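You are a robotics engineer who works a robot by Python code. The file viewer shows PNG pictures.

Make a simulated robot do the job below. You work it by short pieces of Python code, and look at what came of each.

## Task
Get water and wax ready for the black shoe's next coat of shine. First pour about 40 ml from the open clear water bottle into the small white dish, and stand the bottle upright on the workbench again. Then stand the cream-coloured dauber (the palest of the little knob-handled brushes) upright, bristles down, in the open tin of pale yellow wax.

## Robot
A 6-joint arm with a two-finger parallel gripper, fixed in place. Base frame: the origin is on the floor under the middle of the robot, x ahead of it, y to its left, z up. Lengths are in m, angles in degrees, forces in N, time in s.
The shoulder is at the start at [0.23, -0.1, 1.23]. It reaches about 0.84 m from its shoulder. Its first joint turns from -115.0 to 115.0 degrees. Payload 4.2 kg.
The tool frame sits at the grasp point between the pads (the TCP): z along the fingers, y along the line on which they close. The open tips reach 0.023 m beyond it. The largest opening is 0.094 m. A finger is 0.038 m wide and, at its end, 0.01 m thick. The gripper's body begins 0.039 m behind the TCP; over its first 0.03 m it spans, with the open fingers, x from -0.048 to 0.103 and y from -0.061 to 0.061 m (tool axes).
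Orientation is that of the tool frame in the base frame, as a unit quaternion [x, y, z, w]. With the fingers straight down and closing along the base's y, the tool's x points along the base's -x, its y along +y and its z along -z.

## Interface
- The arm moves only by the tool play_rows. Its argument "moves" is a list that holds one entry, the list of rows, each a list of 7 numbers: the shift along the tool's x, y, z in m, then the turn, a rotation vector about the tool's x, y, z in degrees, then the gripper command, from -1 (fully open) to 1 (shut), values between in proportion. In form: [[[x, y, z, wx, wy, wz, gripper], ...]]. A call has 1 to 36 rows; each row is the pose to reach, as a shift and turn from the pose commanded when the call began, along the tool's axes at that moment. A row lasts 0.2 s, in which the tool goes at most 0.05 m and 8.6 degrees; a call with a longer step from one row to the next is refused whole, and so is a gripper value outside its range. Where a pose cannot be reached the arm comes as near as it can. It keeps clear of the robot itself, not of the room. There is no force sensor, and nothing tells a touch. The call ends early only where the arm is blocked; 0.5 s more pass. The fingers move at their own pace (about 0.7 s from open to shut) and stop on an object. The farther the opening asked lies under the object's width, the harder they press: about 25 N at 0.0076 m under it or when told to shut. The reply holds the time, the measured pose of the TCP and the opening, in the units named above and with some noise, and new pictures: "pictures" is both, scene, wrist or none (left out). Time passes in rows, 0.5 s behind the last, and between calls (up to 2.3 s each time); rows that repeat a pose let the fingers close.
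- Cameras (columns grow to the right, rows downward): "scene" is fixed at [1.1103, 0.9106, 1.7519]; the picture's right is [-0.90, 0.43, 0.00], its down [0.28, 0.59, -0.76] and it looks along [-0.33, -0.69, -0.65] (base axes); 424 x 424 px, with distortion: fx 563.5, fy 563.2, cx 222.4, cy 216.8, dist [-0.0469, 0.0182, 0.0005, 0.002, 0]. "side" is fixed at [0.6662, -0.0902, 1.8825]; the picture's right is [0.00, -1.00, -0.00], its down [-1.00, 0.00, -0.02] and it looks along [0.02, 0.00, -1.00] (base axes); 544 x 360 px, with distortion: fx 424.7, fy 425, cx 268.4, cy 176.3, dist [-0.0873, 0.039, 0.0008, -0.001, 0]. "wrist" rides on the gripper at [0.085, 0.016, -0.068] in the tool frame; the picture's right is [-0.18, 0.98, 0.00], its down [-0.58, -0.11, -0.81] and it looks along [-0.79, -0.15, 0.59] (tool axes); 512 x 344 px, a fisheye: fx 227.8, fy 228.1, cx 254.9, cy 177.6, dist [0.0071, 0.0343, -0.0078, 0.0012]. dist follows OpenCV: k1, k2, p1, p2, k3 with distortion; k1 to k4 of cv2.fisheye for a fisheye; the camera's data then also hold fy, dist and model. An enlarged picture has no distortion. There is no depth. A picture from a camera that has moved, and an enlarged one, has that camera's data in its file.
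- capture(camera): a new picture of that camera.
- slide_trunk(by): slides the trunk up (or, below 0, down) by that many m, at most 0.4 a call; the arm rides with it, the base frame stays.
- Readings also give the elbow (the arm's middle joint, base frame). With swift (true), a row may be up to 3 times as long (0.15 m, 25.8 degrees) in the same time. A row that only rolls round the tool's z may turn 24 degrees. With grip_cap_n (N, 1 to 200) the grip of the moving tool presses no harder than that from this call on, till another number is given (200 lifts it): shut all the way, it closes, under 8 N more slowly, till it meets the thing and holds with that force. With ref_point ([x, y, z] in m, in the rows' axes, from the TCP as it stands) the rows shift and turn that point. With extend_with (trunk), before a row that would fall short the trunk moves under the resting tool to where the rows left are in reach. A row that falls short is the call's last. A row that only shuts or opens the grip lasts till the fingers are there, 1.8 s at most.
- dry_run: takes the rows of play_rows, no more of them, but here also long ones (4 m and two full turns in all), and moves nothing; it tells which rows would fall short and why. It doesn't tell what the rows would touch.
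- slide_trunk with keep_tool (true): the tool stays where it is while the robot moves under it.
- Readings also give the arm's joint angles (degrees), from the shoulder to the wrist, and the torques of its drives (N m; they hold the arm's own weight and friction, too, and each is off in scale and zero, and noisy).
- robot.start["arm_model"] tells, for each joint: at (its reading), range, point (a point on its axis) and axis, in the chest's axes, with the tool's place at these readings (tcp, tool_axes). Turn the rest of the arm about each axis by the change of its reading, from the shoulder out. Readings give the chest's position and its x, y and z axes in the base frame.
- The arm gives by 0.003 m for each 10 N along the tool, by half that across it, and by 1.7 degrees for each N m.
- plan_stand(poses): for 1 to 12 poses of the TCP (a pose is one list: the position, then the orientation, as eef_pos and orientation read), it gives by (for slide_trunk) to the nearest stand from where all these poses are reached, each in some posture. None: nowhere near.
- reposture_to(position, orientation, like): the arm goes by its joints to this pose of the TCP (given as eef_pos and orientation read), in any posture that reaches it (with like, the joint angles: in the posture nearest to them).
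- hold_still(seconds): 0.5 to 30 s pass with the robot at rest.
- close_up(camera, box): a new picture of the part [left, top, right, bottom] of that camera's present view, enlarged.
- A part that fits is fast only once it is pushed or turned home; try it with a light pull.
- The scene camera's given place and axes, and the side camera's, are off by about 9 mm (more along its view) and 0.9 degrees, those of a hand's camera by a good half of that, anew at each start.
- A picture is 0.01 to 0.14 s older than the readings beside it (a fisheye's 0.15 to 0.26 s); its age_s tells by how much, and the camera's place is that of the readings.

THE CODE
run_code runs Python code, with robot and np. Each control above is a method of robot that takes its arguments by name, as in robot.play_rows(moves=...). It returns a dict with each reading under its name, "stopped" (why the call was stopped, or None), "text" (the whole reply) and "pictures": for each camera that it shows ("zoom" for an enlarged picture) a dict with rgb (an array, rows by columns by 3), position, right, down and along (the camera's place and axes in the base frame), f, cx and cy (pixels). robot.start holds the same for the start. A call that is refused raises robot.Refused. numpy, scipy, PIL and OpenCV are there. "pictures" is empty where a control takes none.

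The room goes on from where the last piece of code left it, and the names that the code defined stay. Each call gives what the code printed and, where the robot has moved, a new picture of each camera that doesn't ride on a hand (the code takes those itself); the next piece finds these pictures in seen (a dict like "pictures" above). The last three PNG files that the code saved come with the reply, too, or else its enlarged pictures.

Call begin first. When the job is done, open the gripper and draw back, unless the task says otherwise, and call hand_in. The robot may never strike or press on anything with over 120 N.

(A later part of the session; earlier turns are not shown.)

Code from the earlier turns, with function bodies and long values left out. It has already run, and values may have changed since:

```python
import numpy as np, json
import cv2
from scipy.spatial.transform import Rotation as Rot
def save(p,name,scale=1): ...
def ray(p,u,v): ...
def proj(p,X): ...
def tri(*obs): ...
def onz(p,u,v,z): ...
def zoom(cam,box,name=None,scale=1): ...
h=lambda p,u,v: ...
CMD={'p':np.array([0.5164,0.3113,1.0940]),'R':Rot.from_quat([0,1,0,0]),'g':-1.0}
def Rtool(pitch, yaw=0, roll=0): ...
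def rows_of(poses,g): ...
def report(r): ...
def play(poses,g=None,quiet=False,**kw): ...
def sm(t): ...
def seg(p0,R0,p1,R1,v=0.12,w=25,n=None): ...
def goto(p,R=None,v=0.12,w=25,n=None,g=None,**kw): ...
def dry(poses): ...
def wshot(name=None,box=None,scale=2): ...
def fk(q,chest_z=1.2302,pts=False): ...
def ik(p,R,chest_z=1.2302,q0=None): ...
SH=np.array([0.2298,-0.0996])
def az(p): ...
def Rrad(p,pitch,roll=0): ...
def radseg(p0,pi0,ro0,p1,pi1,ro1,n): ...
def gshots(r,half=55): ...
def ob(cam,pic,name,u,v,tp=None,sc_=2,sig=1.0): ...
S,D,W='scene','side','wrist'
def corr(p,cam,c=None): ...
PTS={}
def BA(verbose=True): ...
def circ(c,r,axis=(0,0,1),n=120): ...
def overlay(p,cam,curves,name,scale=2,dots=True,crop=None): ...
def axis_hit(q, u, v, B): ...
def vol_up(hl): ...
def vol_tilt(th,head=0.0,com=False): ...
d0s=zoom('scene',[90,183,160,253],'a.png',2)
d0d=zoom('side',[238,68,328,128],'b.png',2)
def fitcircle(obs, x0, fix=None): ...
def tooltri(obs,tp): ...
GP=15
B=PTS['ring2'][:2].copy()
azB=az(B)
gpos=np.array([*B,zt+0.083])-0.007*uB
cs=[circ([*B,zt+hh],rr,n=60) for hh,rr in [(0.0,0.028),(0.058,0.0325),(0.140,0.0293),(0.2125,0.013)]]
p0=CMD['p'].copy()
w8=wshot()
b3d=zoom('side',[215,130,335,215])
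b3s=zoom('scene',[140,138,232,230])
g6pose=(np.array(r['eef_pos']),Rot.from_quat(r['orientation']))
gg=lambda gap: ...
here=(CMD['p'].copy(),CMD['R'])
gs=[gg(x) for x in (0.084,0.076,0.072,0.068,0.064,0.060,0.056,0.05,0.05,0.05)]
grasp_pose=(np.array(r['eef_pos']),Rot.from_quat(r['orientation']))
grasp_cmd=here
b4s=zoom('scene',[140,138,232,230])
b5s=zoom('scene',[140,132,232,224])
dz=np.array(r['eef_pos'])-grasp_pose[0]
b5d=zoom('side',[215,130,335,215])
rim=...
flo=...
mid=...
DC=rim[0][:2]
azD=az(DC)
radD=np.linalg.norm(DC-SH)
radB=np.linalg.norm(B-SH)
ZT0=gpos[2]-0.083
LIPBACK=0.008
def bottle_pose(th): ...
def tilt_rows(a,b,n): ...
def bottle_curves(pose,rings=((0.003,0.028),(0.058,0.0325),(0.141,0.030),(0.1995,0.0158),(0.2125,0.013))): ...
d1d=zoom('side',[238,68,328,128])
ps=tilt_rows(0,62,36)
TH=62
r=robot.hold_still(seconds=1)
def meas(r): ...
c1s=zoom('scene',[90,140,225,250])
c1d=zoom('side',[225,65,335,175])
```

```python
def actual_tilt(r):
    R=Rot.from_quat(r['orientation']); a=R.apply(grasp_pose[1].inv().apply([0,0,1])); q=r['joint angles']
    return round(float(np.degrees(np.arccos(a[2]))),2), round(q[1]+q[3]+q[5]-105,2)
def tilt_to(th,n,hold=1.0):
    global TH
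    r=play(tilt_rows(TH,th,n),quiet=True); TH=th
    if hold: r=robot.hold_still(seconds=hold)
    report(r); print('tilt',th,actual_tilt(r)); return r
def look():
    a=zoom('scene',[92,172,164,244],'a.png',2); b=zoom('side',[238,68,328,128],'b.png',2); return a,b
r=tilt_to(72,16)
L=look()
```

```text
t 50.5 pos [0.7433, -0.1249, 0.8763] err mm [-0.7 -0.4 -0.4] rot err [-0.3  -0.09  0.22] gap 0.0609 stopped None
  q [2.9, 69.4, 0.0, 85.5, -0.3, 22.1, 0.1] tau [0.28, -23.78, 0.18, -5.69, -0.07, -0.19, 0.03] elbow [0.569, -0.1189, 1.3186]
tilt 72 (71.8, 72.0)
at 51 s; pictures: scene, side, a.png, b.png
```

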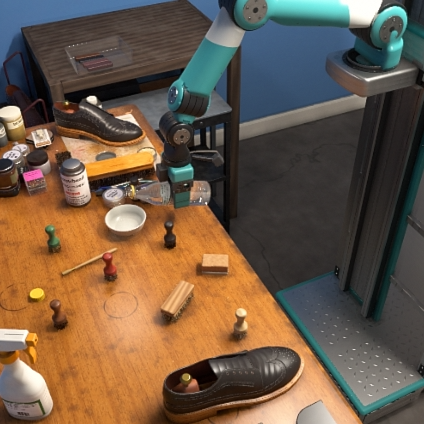

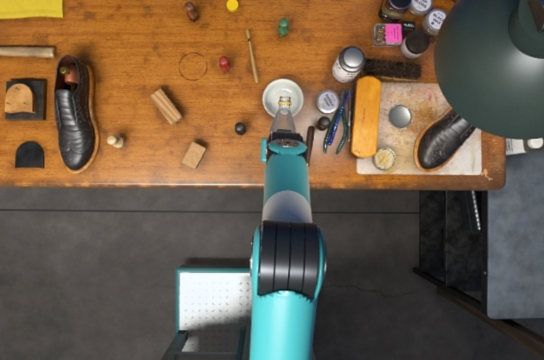

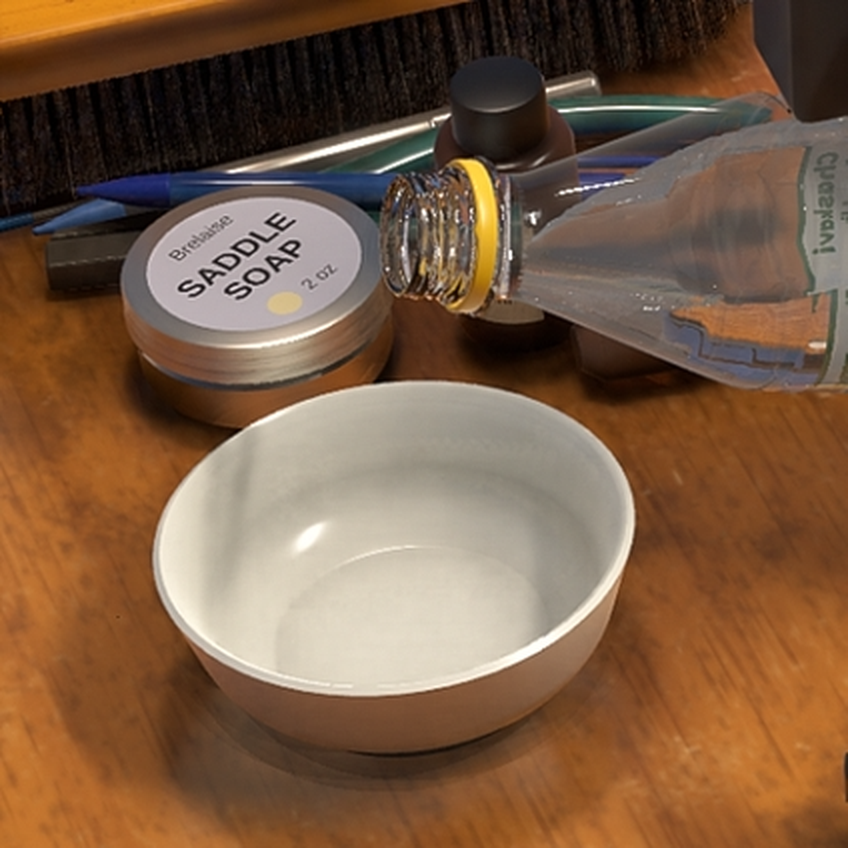

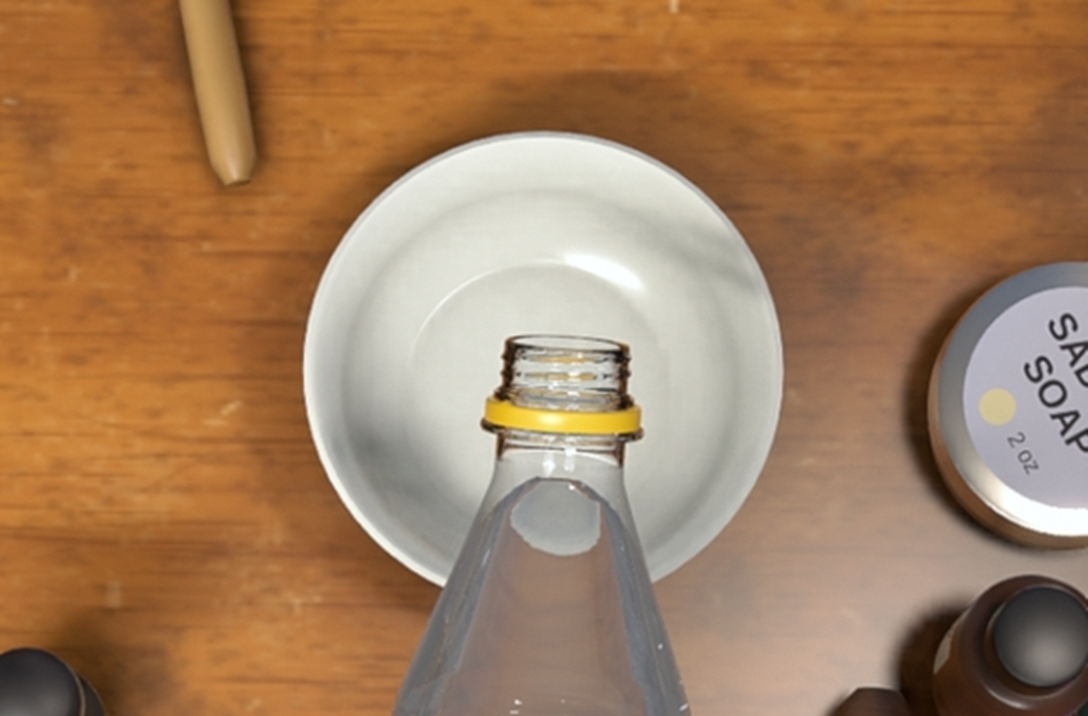

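```python
r=tilt_to(75.5,12)
L=look()
```

```text
t 54.2 pos [0.7432, -0.1254, 0.8727] err mm [ 0.3 -1.   0.3] rot err [0.13 0.07 0.09] gap 0.0609 stopped None
  q [2.7, 70.9, 0.0, 82.1, 0.1, 27.5, 0.2] tau [0.87, -24.39, 0.43, -5.65, -0.04, -0.05, 0.0] elbow [0.571, -0.1136, 1.3078]
tilt 75.5 (75.46, 75.5)
at 54 s; pictures: scene, side, a.png, b.png
```

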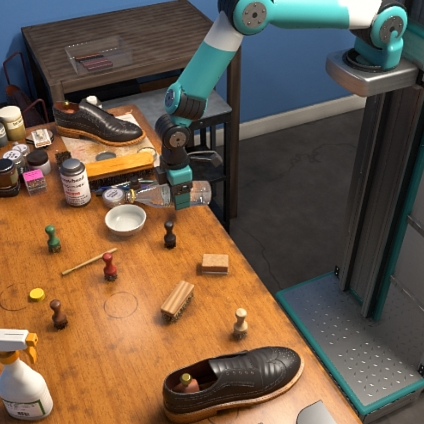

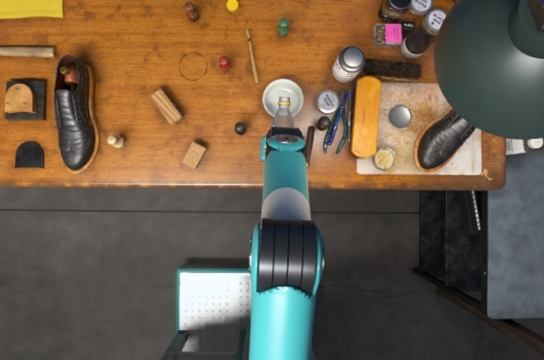

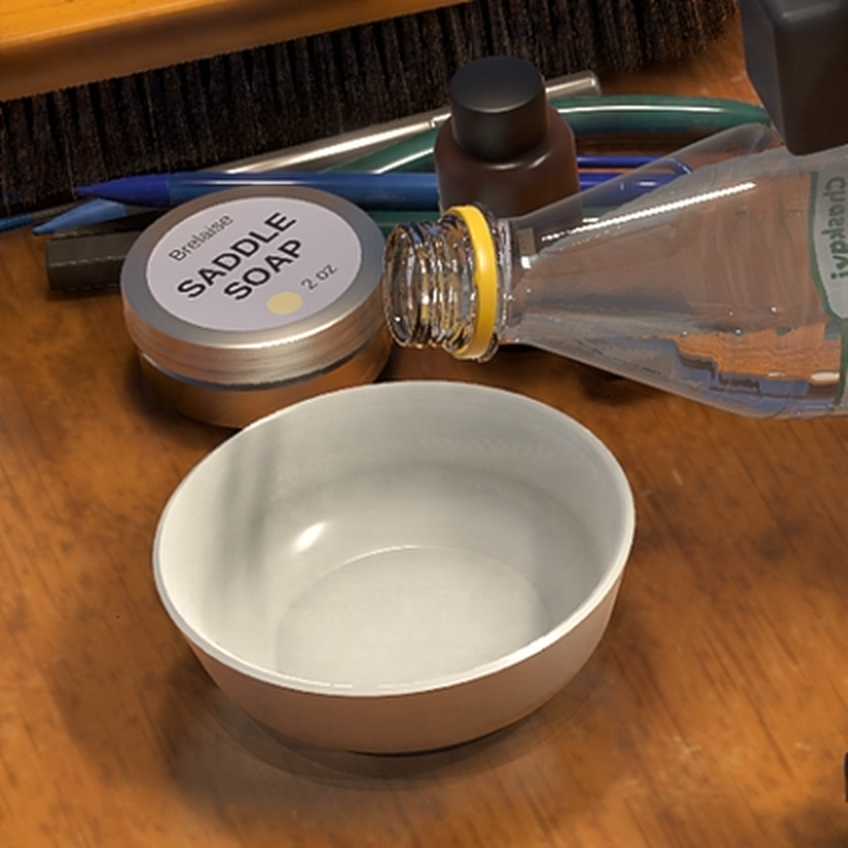

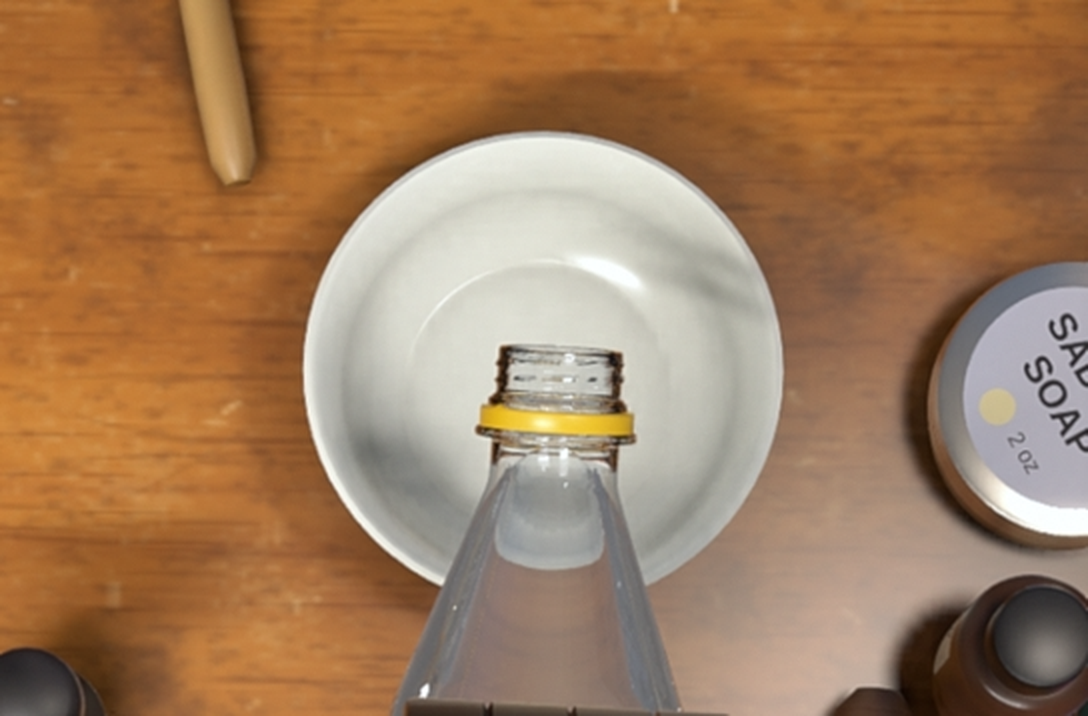

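```python
r=tilt_to(77,8)
L=look()
```

```text
t 57.3 pos [0.7428, -0.1246, 0.8702] err mm [ 0.3 -0.2 -0.4] rot err [ 0.05 -0.05  0.09] gap 0.0609 stopped None
  q [2.7, 71.7, 0.0, 80.8, 0.0, 29.7, 0.2] tau [0.31, -24.41, 0.43, -5.75, -0.11, 0.02, 0.01] elbow [0.574, -0.1168, 1.3019]
tilt 77 (76.83, 77.2)
at 58 s; pictures: scene, side, a.png, b.png
```

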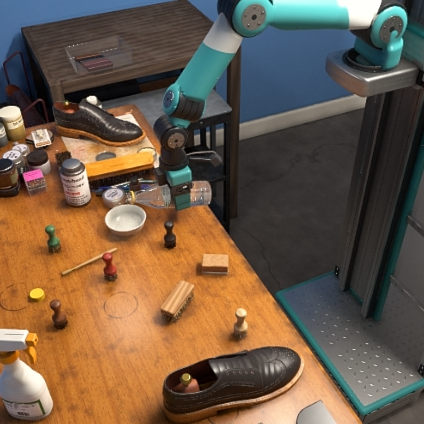

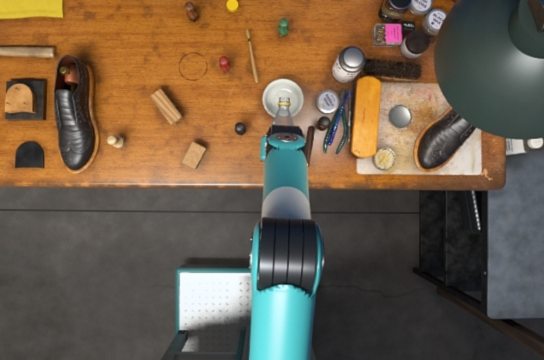

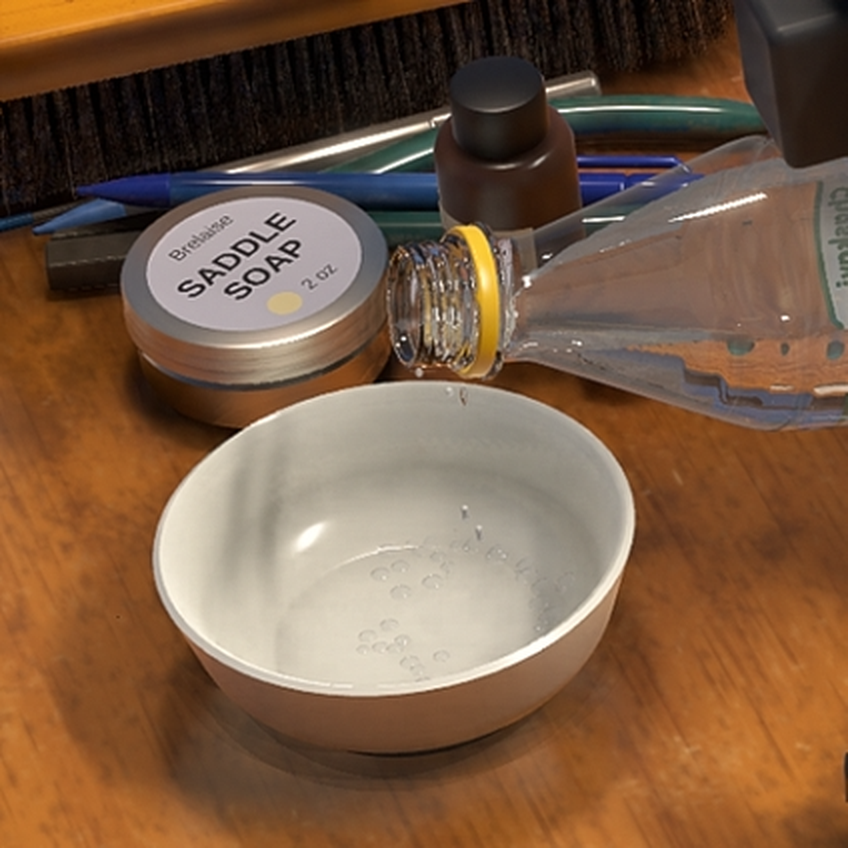

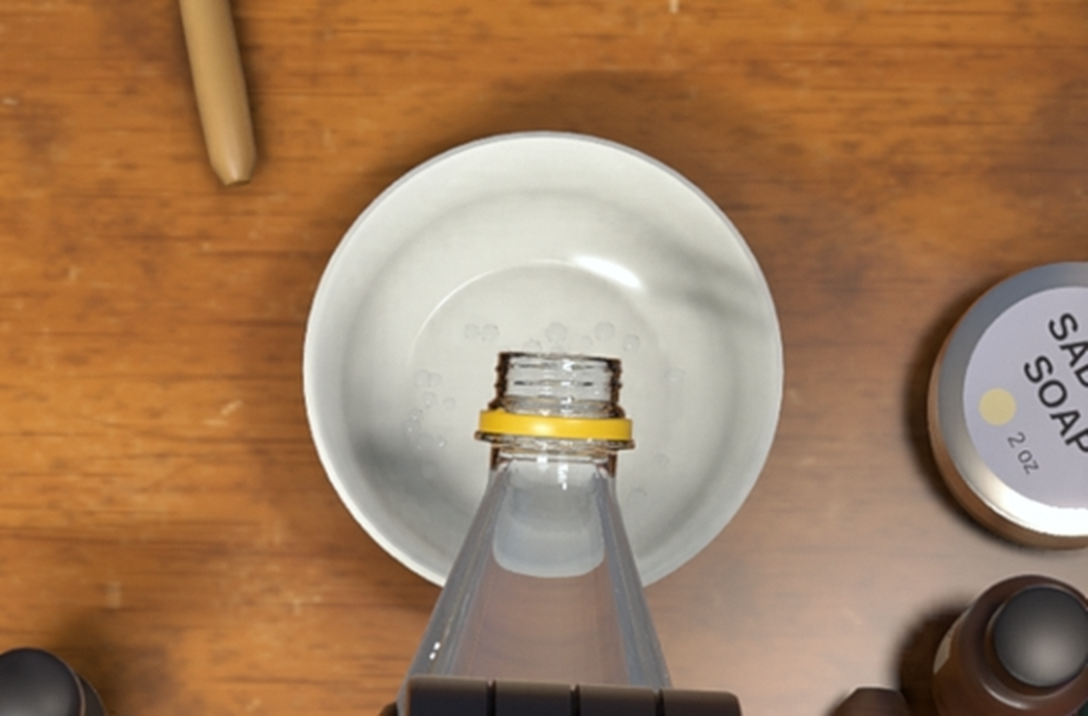

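```python
LIPBACK=-0.002
b=bottle_pose(78.2)
r=play(seg(CMD['p'],CMD['R'],b[0],b[1],n=10)); TH=78.2
print(actual_tilt(r))
La=zoom('scene',[92,172,164,244],'c.png',2)
r=robot.hold_still(seconds=1.5); report(r); print(actual_tilt(r))
L=look()
```

```text
t 62.4 pos [0.7522, -0.1251, 0.8683] err mm [-0.1 -0.2 -0.7] rot err [-0.04  0.13  0.09] gap 0.0609 stopped None
  q [2.7, 73.3, 0.0, 76.6, 0.0, 33.3, 0.2] tau [0.52, -24.85, 0.44, -5.97, -0.09, -0.05, 0.03] elbow [0.5742, -0.1168, 1.2968]
(78.21, 78.2)
t 64.6 pos [0.7522, -0.1252, 0.8685] err mm [-0.1 -0.3 -0.5] rot err [-0.04  0.13  0.09] gap 0.0609 stopped None
  q [2.7, 73.3, 0.0, 76.6, 0.0, 33.3, 0.2] tau [0.46, -24.8, 0.36, -5.7, -0.07, 0.05, 0.08] elbow [0.5742, -0.1168, 1.2968]
(78.21, 78.2)
at 65 s; pictures: scene, side, c.png, a.png, b.png
```

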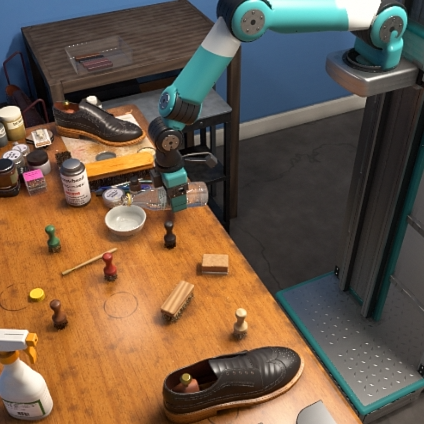

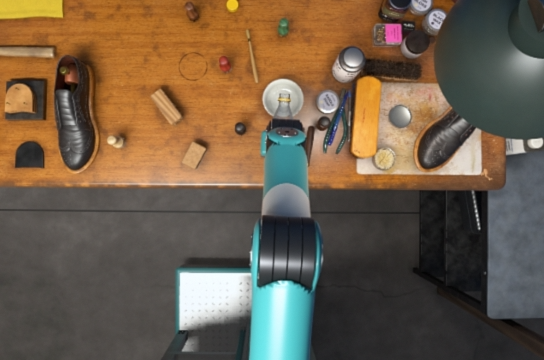

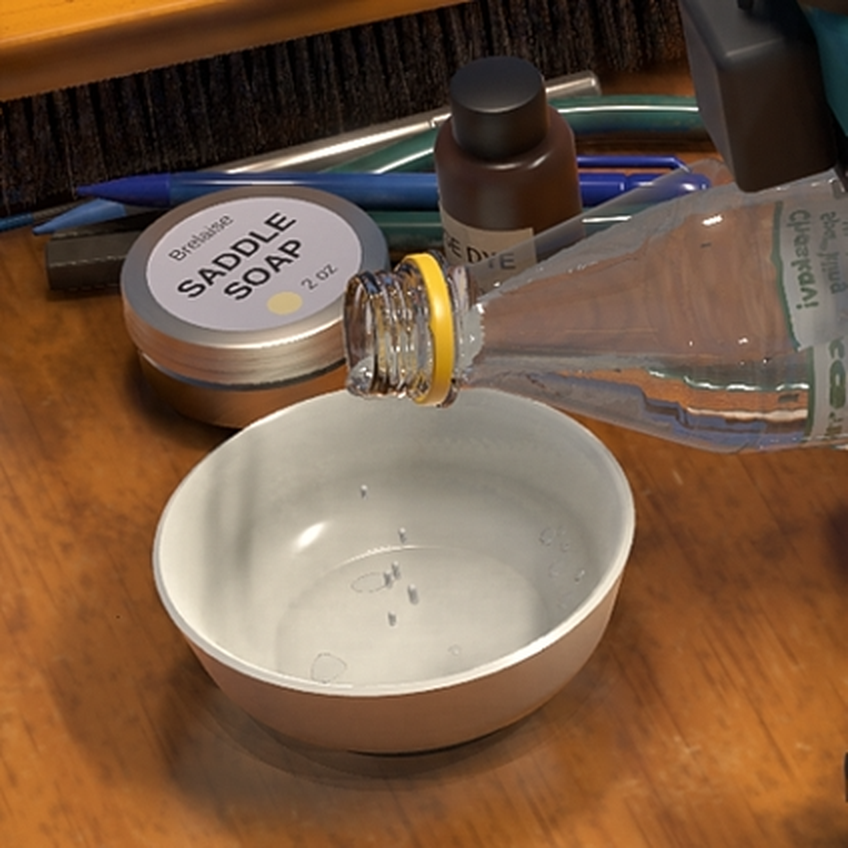

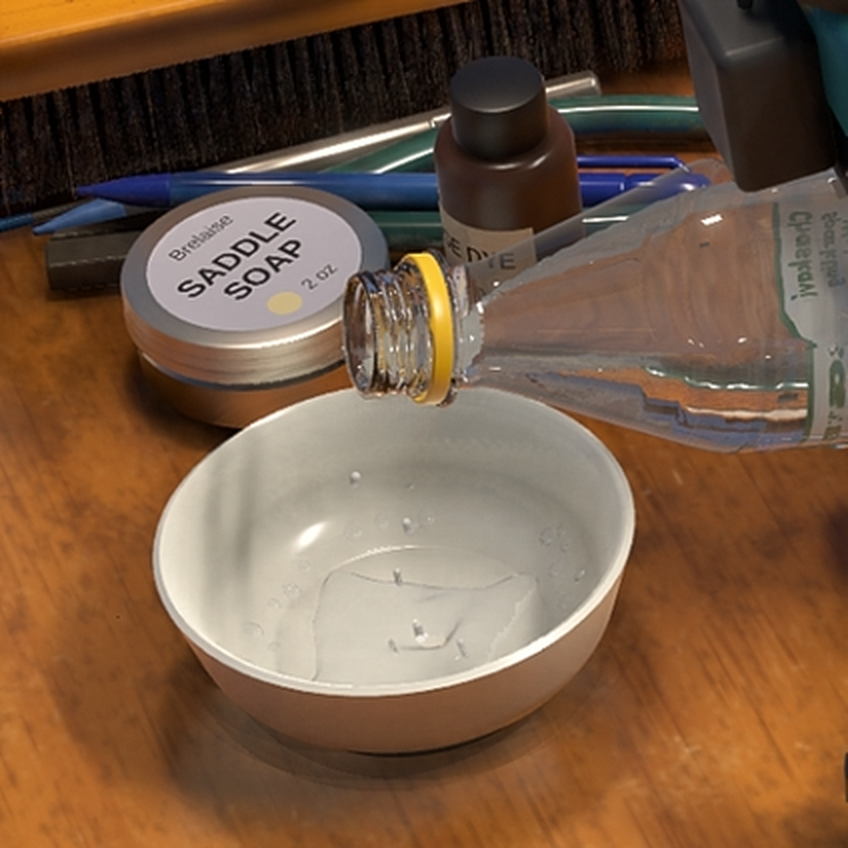

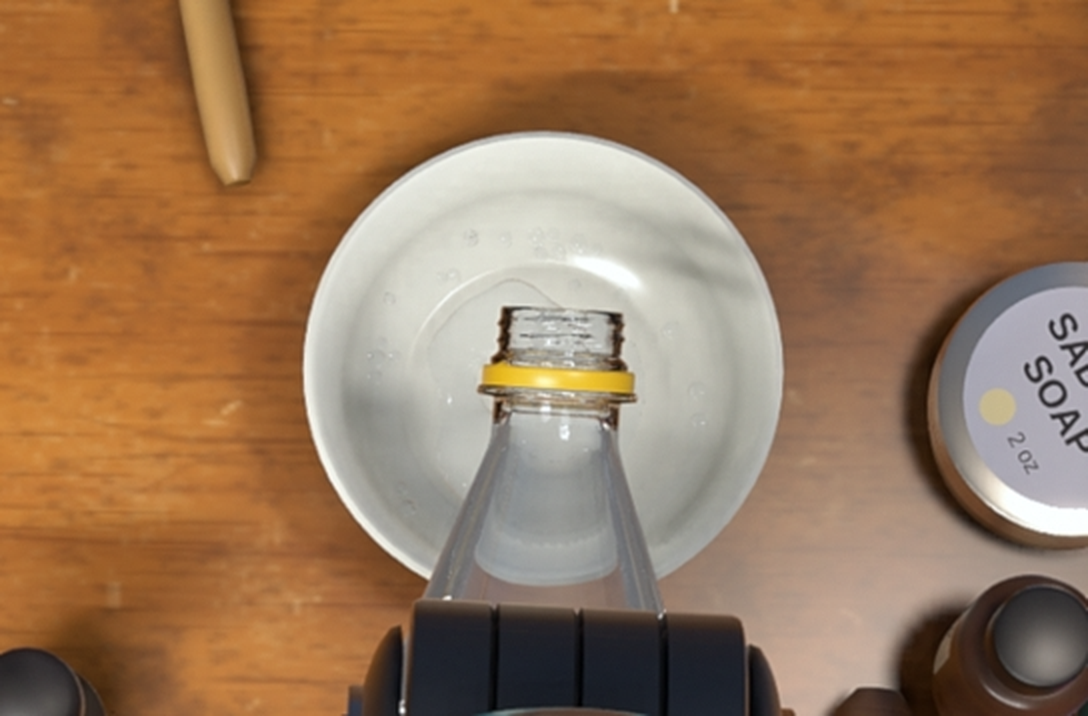

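```python
r=tilt_to(79,4,hold=4)
La=zoom('scene',[92,172,164,244],'c.png',2)
r=tilt_to(74,8,hold=3)
L=look()
```

```text
t 72.6 pos [0.7514, -0.1244, 0.8688] err mm [-0.8  0.5 -1. ] rot err [-0.26 -0.32  0.2 ] gap 0.0609 stopped None
  q [2.8, 73.3, 0.0, 76.4, -0.2, 34.0, 0.2] tau [0.52, -24.94, 0.21, -5.83, -0.09, 0.08, -0.02] elbow [0.5763, -0.1166, 1.2983]
tilt 79 (78.56, 78.7)
t 78.0 pos [0.7534, -0.1258, 0.8737] err mm [ 0.1 -0.9 -0.6] rot err [-0.02 -0.03  0.21] gap 0.0609 stopped None
  q [2.7, 71.1, 0.0, 81.0, 0.1, 26.8, 0.1] tau [0.21, -24.79, 0.4, -6.17, -0.02, -0.08, 0.01] elbow [0.573, -0.1159, 1.3085]
tilt 74 (73.86, 73.9)
at 78 s; pictures: scene, side, c.png, a.png, b.png
```

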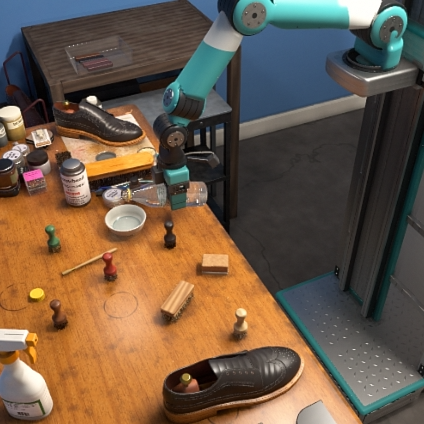

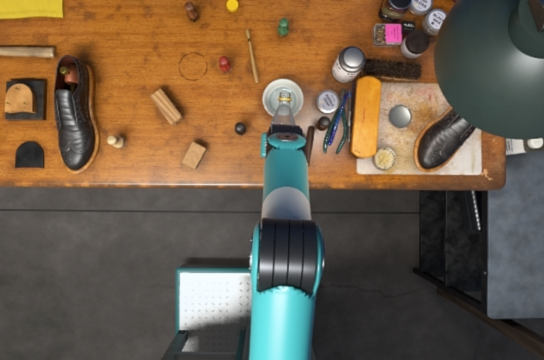

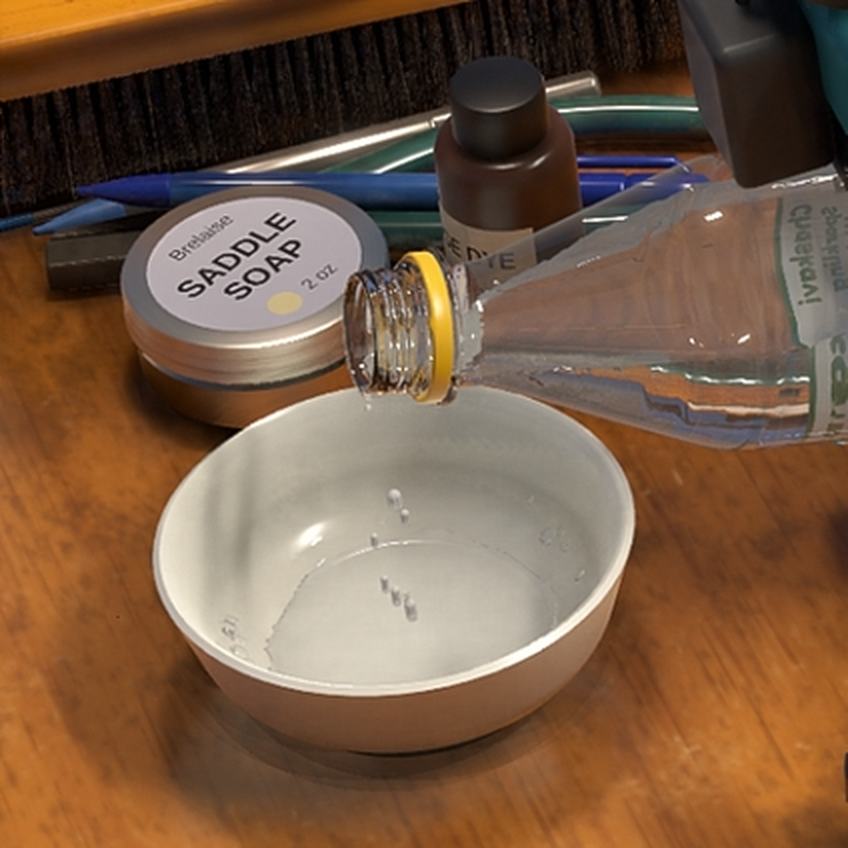

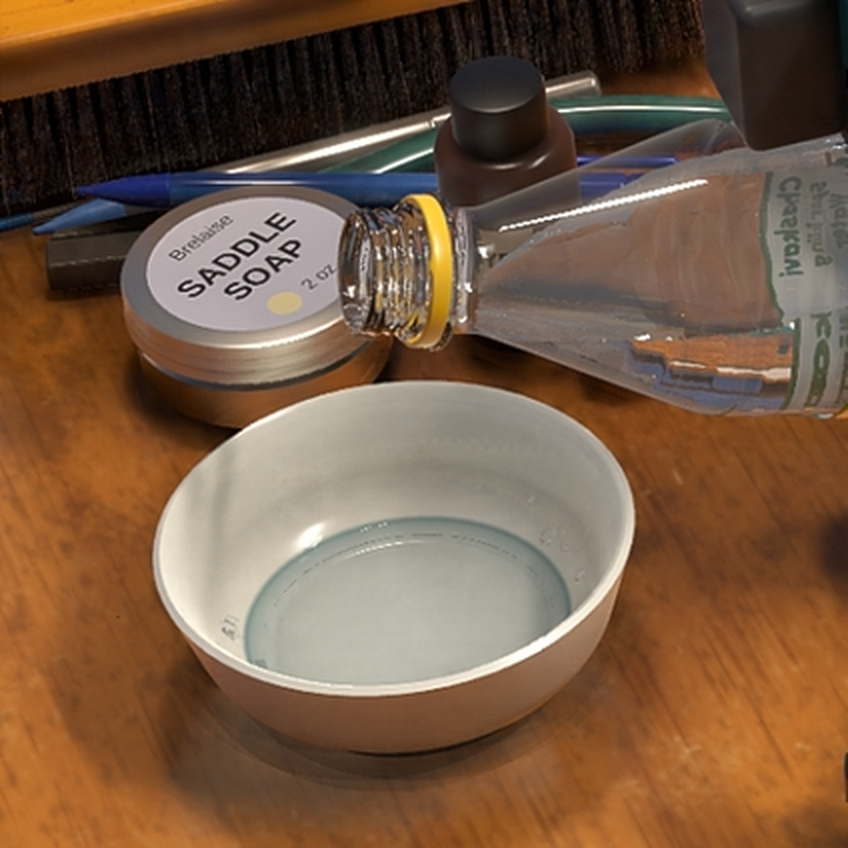

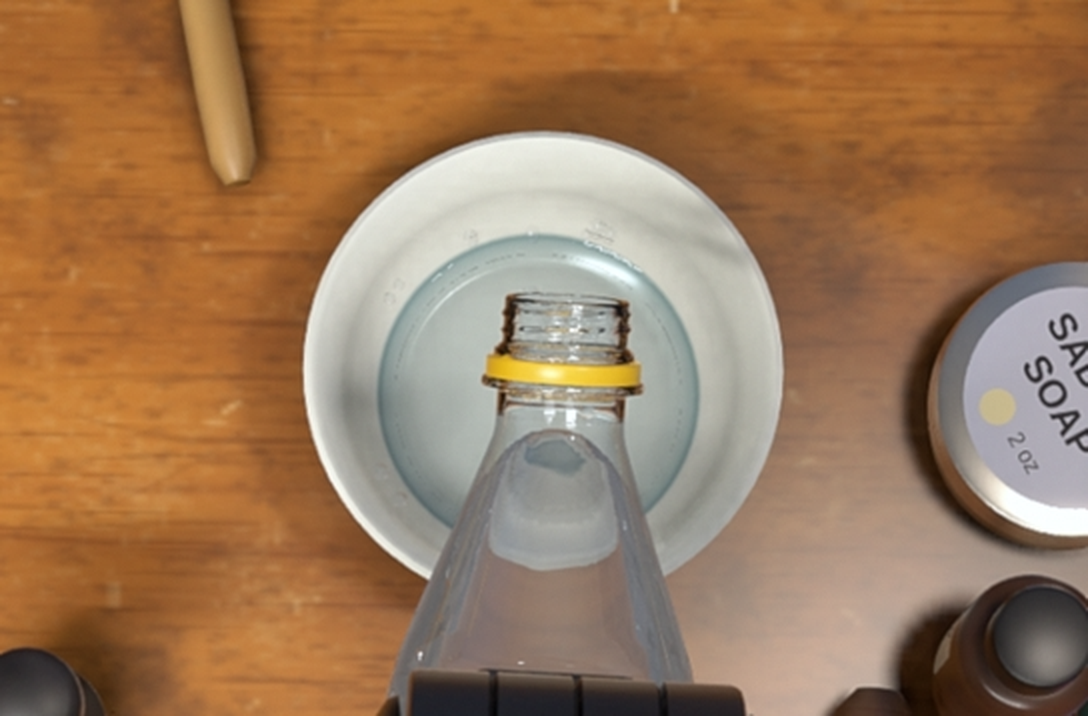

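```python
wf=fitcircle([(S,L[0],[(246,640),(420,516),(570,605),(300,556),(520,538)]),(D,L[1],[(378,395),(700,395),(540,233),(425,283),(655,283)])],[*DC,0.81,0.035]); print(wf)
overlay(L[0],S,[circ(wf[0][:3],wf[0][3],n=60)],'a.png')
prof=[(flo[0][2],flo[0][3]),(wf[0][2],wf[0][3]),(mid[0][2],mid[0][3]),(rim[0][2],0.048)]
def dish_vol(z,prof):
    zz=np.linspace(prof[0][0],z,200); rr=np.interp(zz,*np.array(prof).T); return np.trapezoid(np.pi*rr**2,zz)*1e6
print(prof,[(z,round(dish_vol(z,prof),1)) for z in (wf[0][2],0.814,0.816,0.817,0.818)])
```

```text
(array([ 0.8807, -0.1313,  0.8095,  0.0343]), array([-0.4,  0.7, -0.4, -0.8, -0. ,  0.6,  0.2,  0.5, -0.5,  0.2]))
[(np.float64(0.8065), np.float64(0.0287)), (np.float64(0.8095), np.float64(0.0343)), (np.float64(0.8181), np.float64(0.0415)), (np.float64(0.8341), 0.048)] [(np.float64(0.8095), np.float64(9.4)), (0.814, np.float64(27.9)), (0.816, np.float64(37.4)), (0.817, np.float64(42.5)), (0.818, np.float64(47.8))]
at 78 s; pictures: a.png
```

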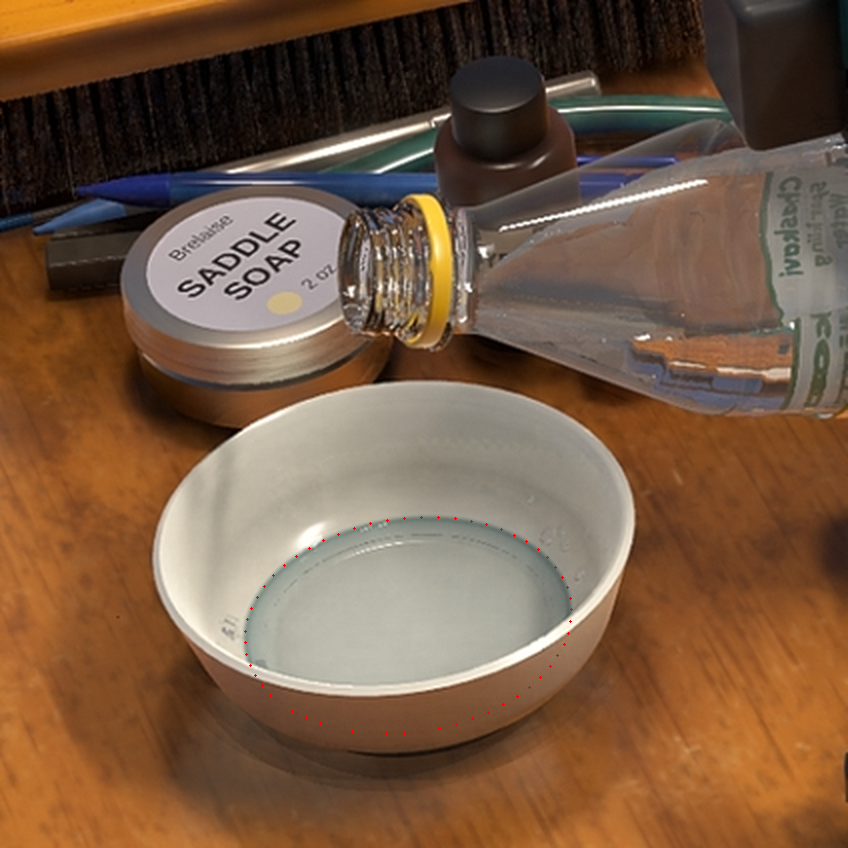

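```python
r=tilt_to(79.7,10,hold=4.5)
La=zoom('scene',[92,172,164,244],'c.png',2)
r=tilt_to(74,8,hold=3)
L=look()
```

```text
t 84.6 pos [0.752, -0.1251, 0.8717] err mm [-0.1 -0.2  0.3] rot err [-0.24 -0.11  0.2 ] gap 0.0609 stopped None
  q [2.9, 73.4, 0.0, 75.6, -0.3, 35.5, 0.2] tau [0.32, -24.43, 0.58, -6.36, -0.07, 0.02, 0.0] elbow [0.576, -0.1162, 1.2916]
tilt 79.7 (79.48, 79.5)
t 89.9 pos [0.7542, -0.1254, 0.8736] err mm [ 0.9 -0.5 -0.7] rot err [0.09 0.08 0.21] gap 0.0609 stopped None
  q [2.6, 71.2, 0.0, 80.7, 0.1, 27.2, 0.2] tau [0.67, -24.47, 0.03, -5.73, -0.05, -0.09, 0.03] elbow [0.5735, -0.1175, 1.3073]
tilt 74 (73.97, 74.1)
at 90 s; pictures: scene, side, c.png, a.png, b.png
```

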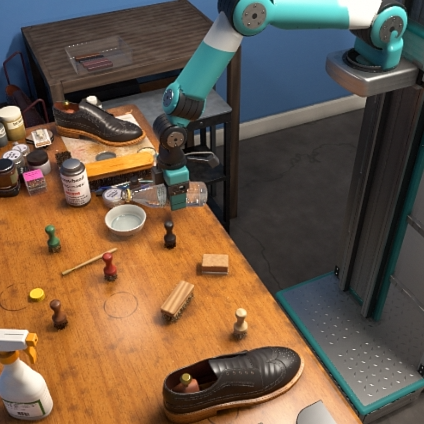

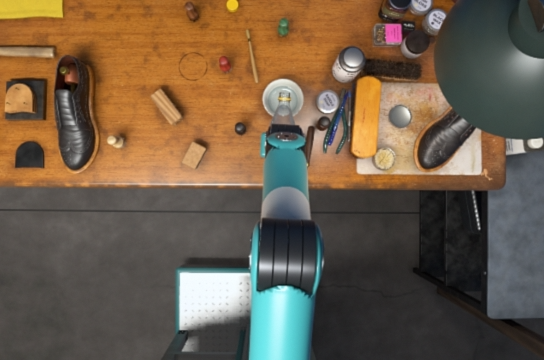

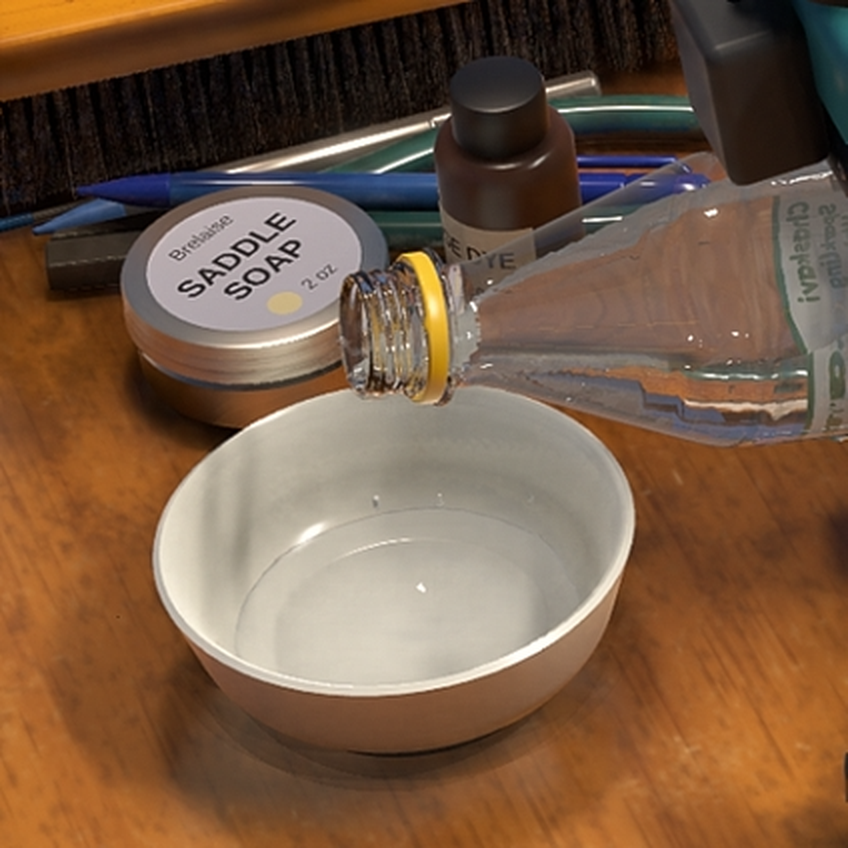

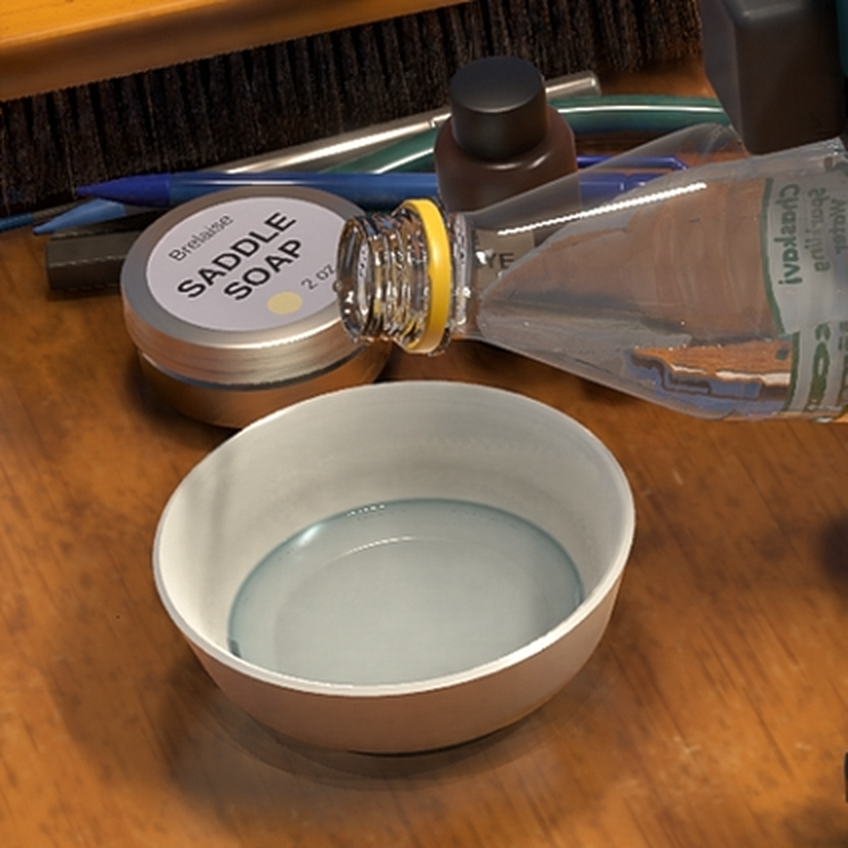

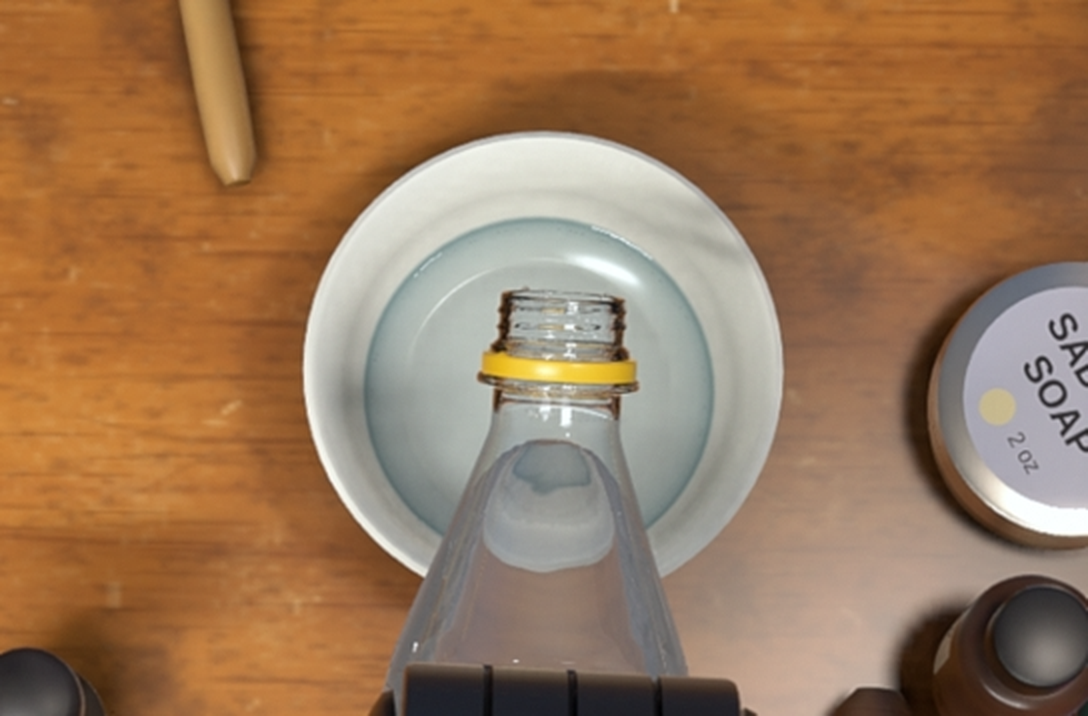

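```python
wf2=fitcircle([(S,L[0],[(229,625),(420,498),(583,590),(290,537),(530,524)]),(D,L[1],[(365,393),(715,393),(540,217),(416,269),(664,269)])],[*DC,0.812,0.037]); print(wf2)
overlay(L[0],S,[circ(wf2[0][:3],wf2[0][3],n=60)],'a.png')
prof=[(flo[0][2],flo[0][3]),(wf[0][2],wf[0][3]),(wf2[0][2],wf2[0][3]),(mid[0][2],mid[0][3]),(rim[0][2],0.048)]
print([(z,round(dish_vol(z,prof),1)) for z in (wf2[0][2],0.814,0.816,0.817,0.818)])
```

```text
(array([ 0.8808, -0.1314,  0.8122,  0.0372]), array([ 0. ,  0.4,  0.1,  0.3, -0.7,  0.3,  0.1, -0.1, -0.3, -0.2]))
[(np.float64(0.8122), np.float64(20.2)), (0.814, np.float64(28.3)), (0.816, np.float64(38.0)), (0.817, np.float64(43.1)), (0.818, np.float64(48.4))]
at 90 s; pictures: a.png
```

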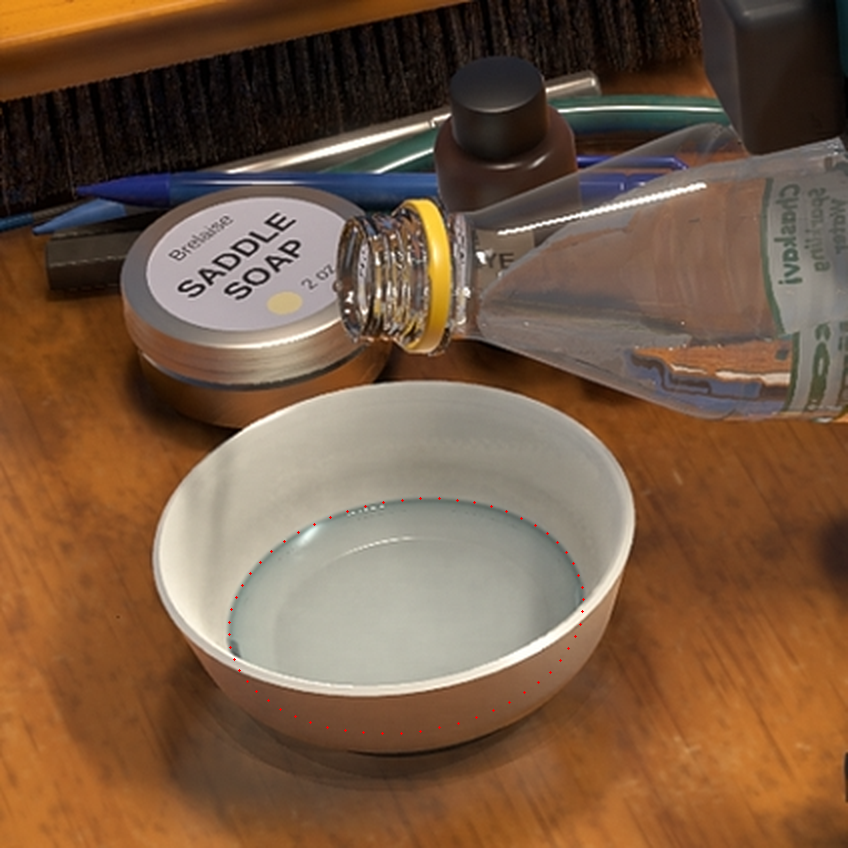

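```python
r=tilt_to(80.3,10,hold=5)
La=zoom('scene',[92,172,164,244],'c.png',2)
r=tilt_to(74,8,hold=3)
L=look()
```

```text
t 97.4 pos [0.7519, -0.1246, 0.8716] err mm [-0.2  0.3 -1.2] rot err [ 0.12 -0.26  0.1 ] gap 0.0609 stopped None
  q [2.7, 73.4, 0.0, 75.2, 0.1, 36.5, 0.2] tau [0.33, -24.53, 0.22, -6.11, -0.05, 0.1, -0.03] elbow [0.5752, -0.1148, 1.2976]
tilt 80.3 (79.93, 80.1)
t 102.7 pos [0.7547, -0.1243, 0.875] err mm [1.4 0.6 0.7] rot err [0.1  0.31 0.09] gap 0.0609 stopped None
  q [2.7, 71.3, 0.0, 80.5, 0.1, 27.5, 0.2] tau [0.81, -24.51, 0.2, -5.86, -0.01, -0.11, 0.05] elbow [0.5733, -0.1159, 1.3066]
tilt 74 (74.2, 74.3)
at 103 s; pictures: scene, side, c.png, a.png, b.png
```

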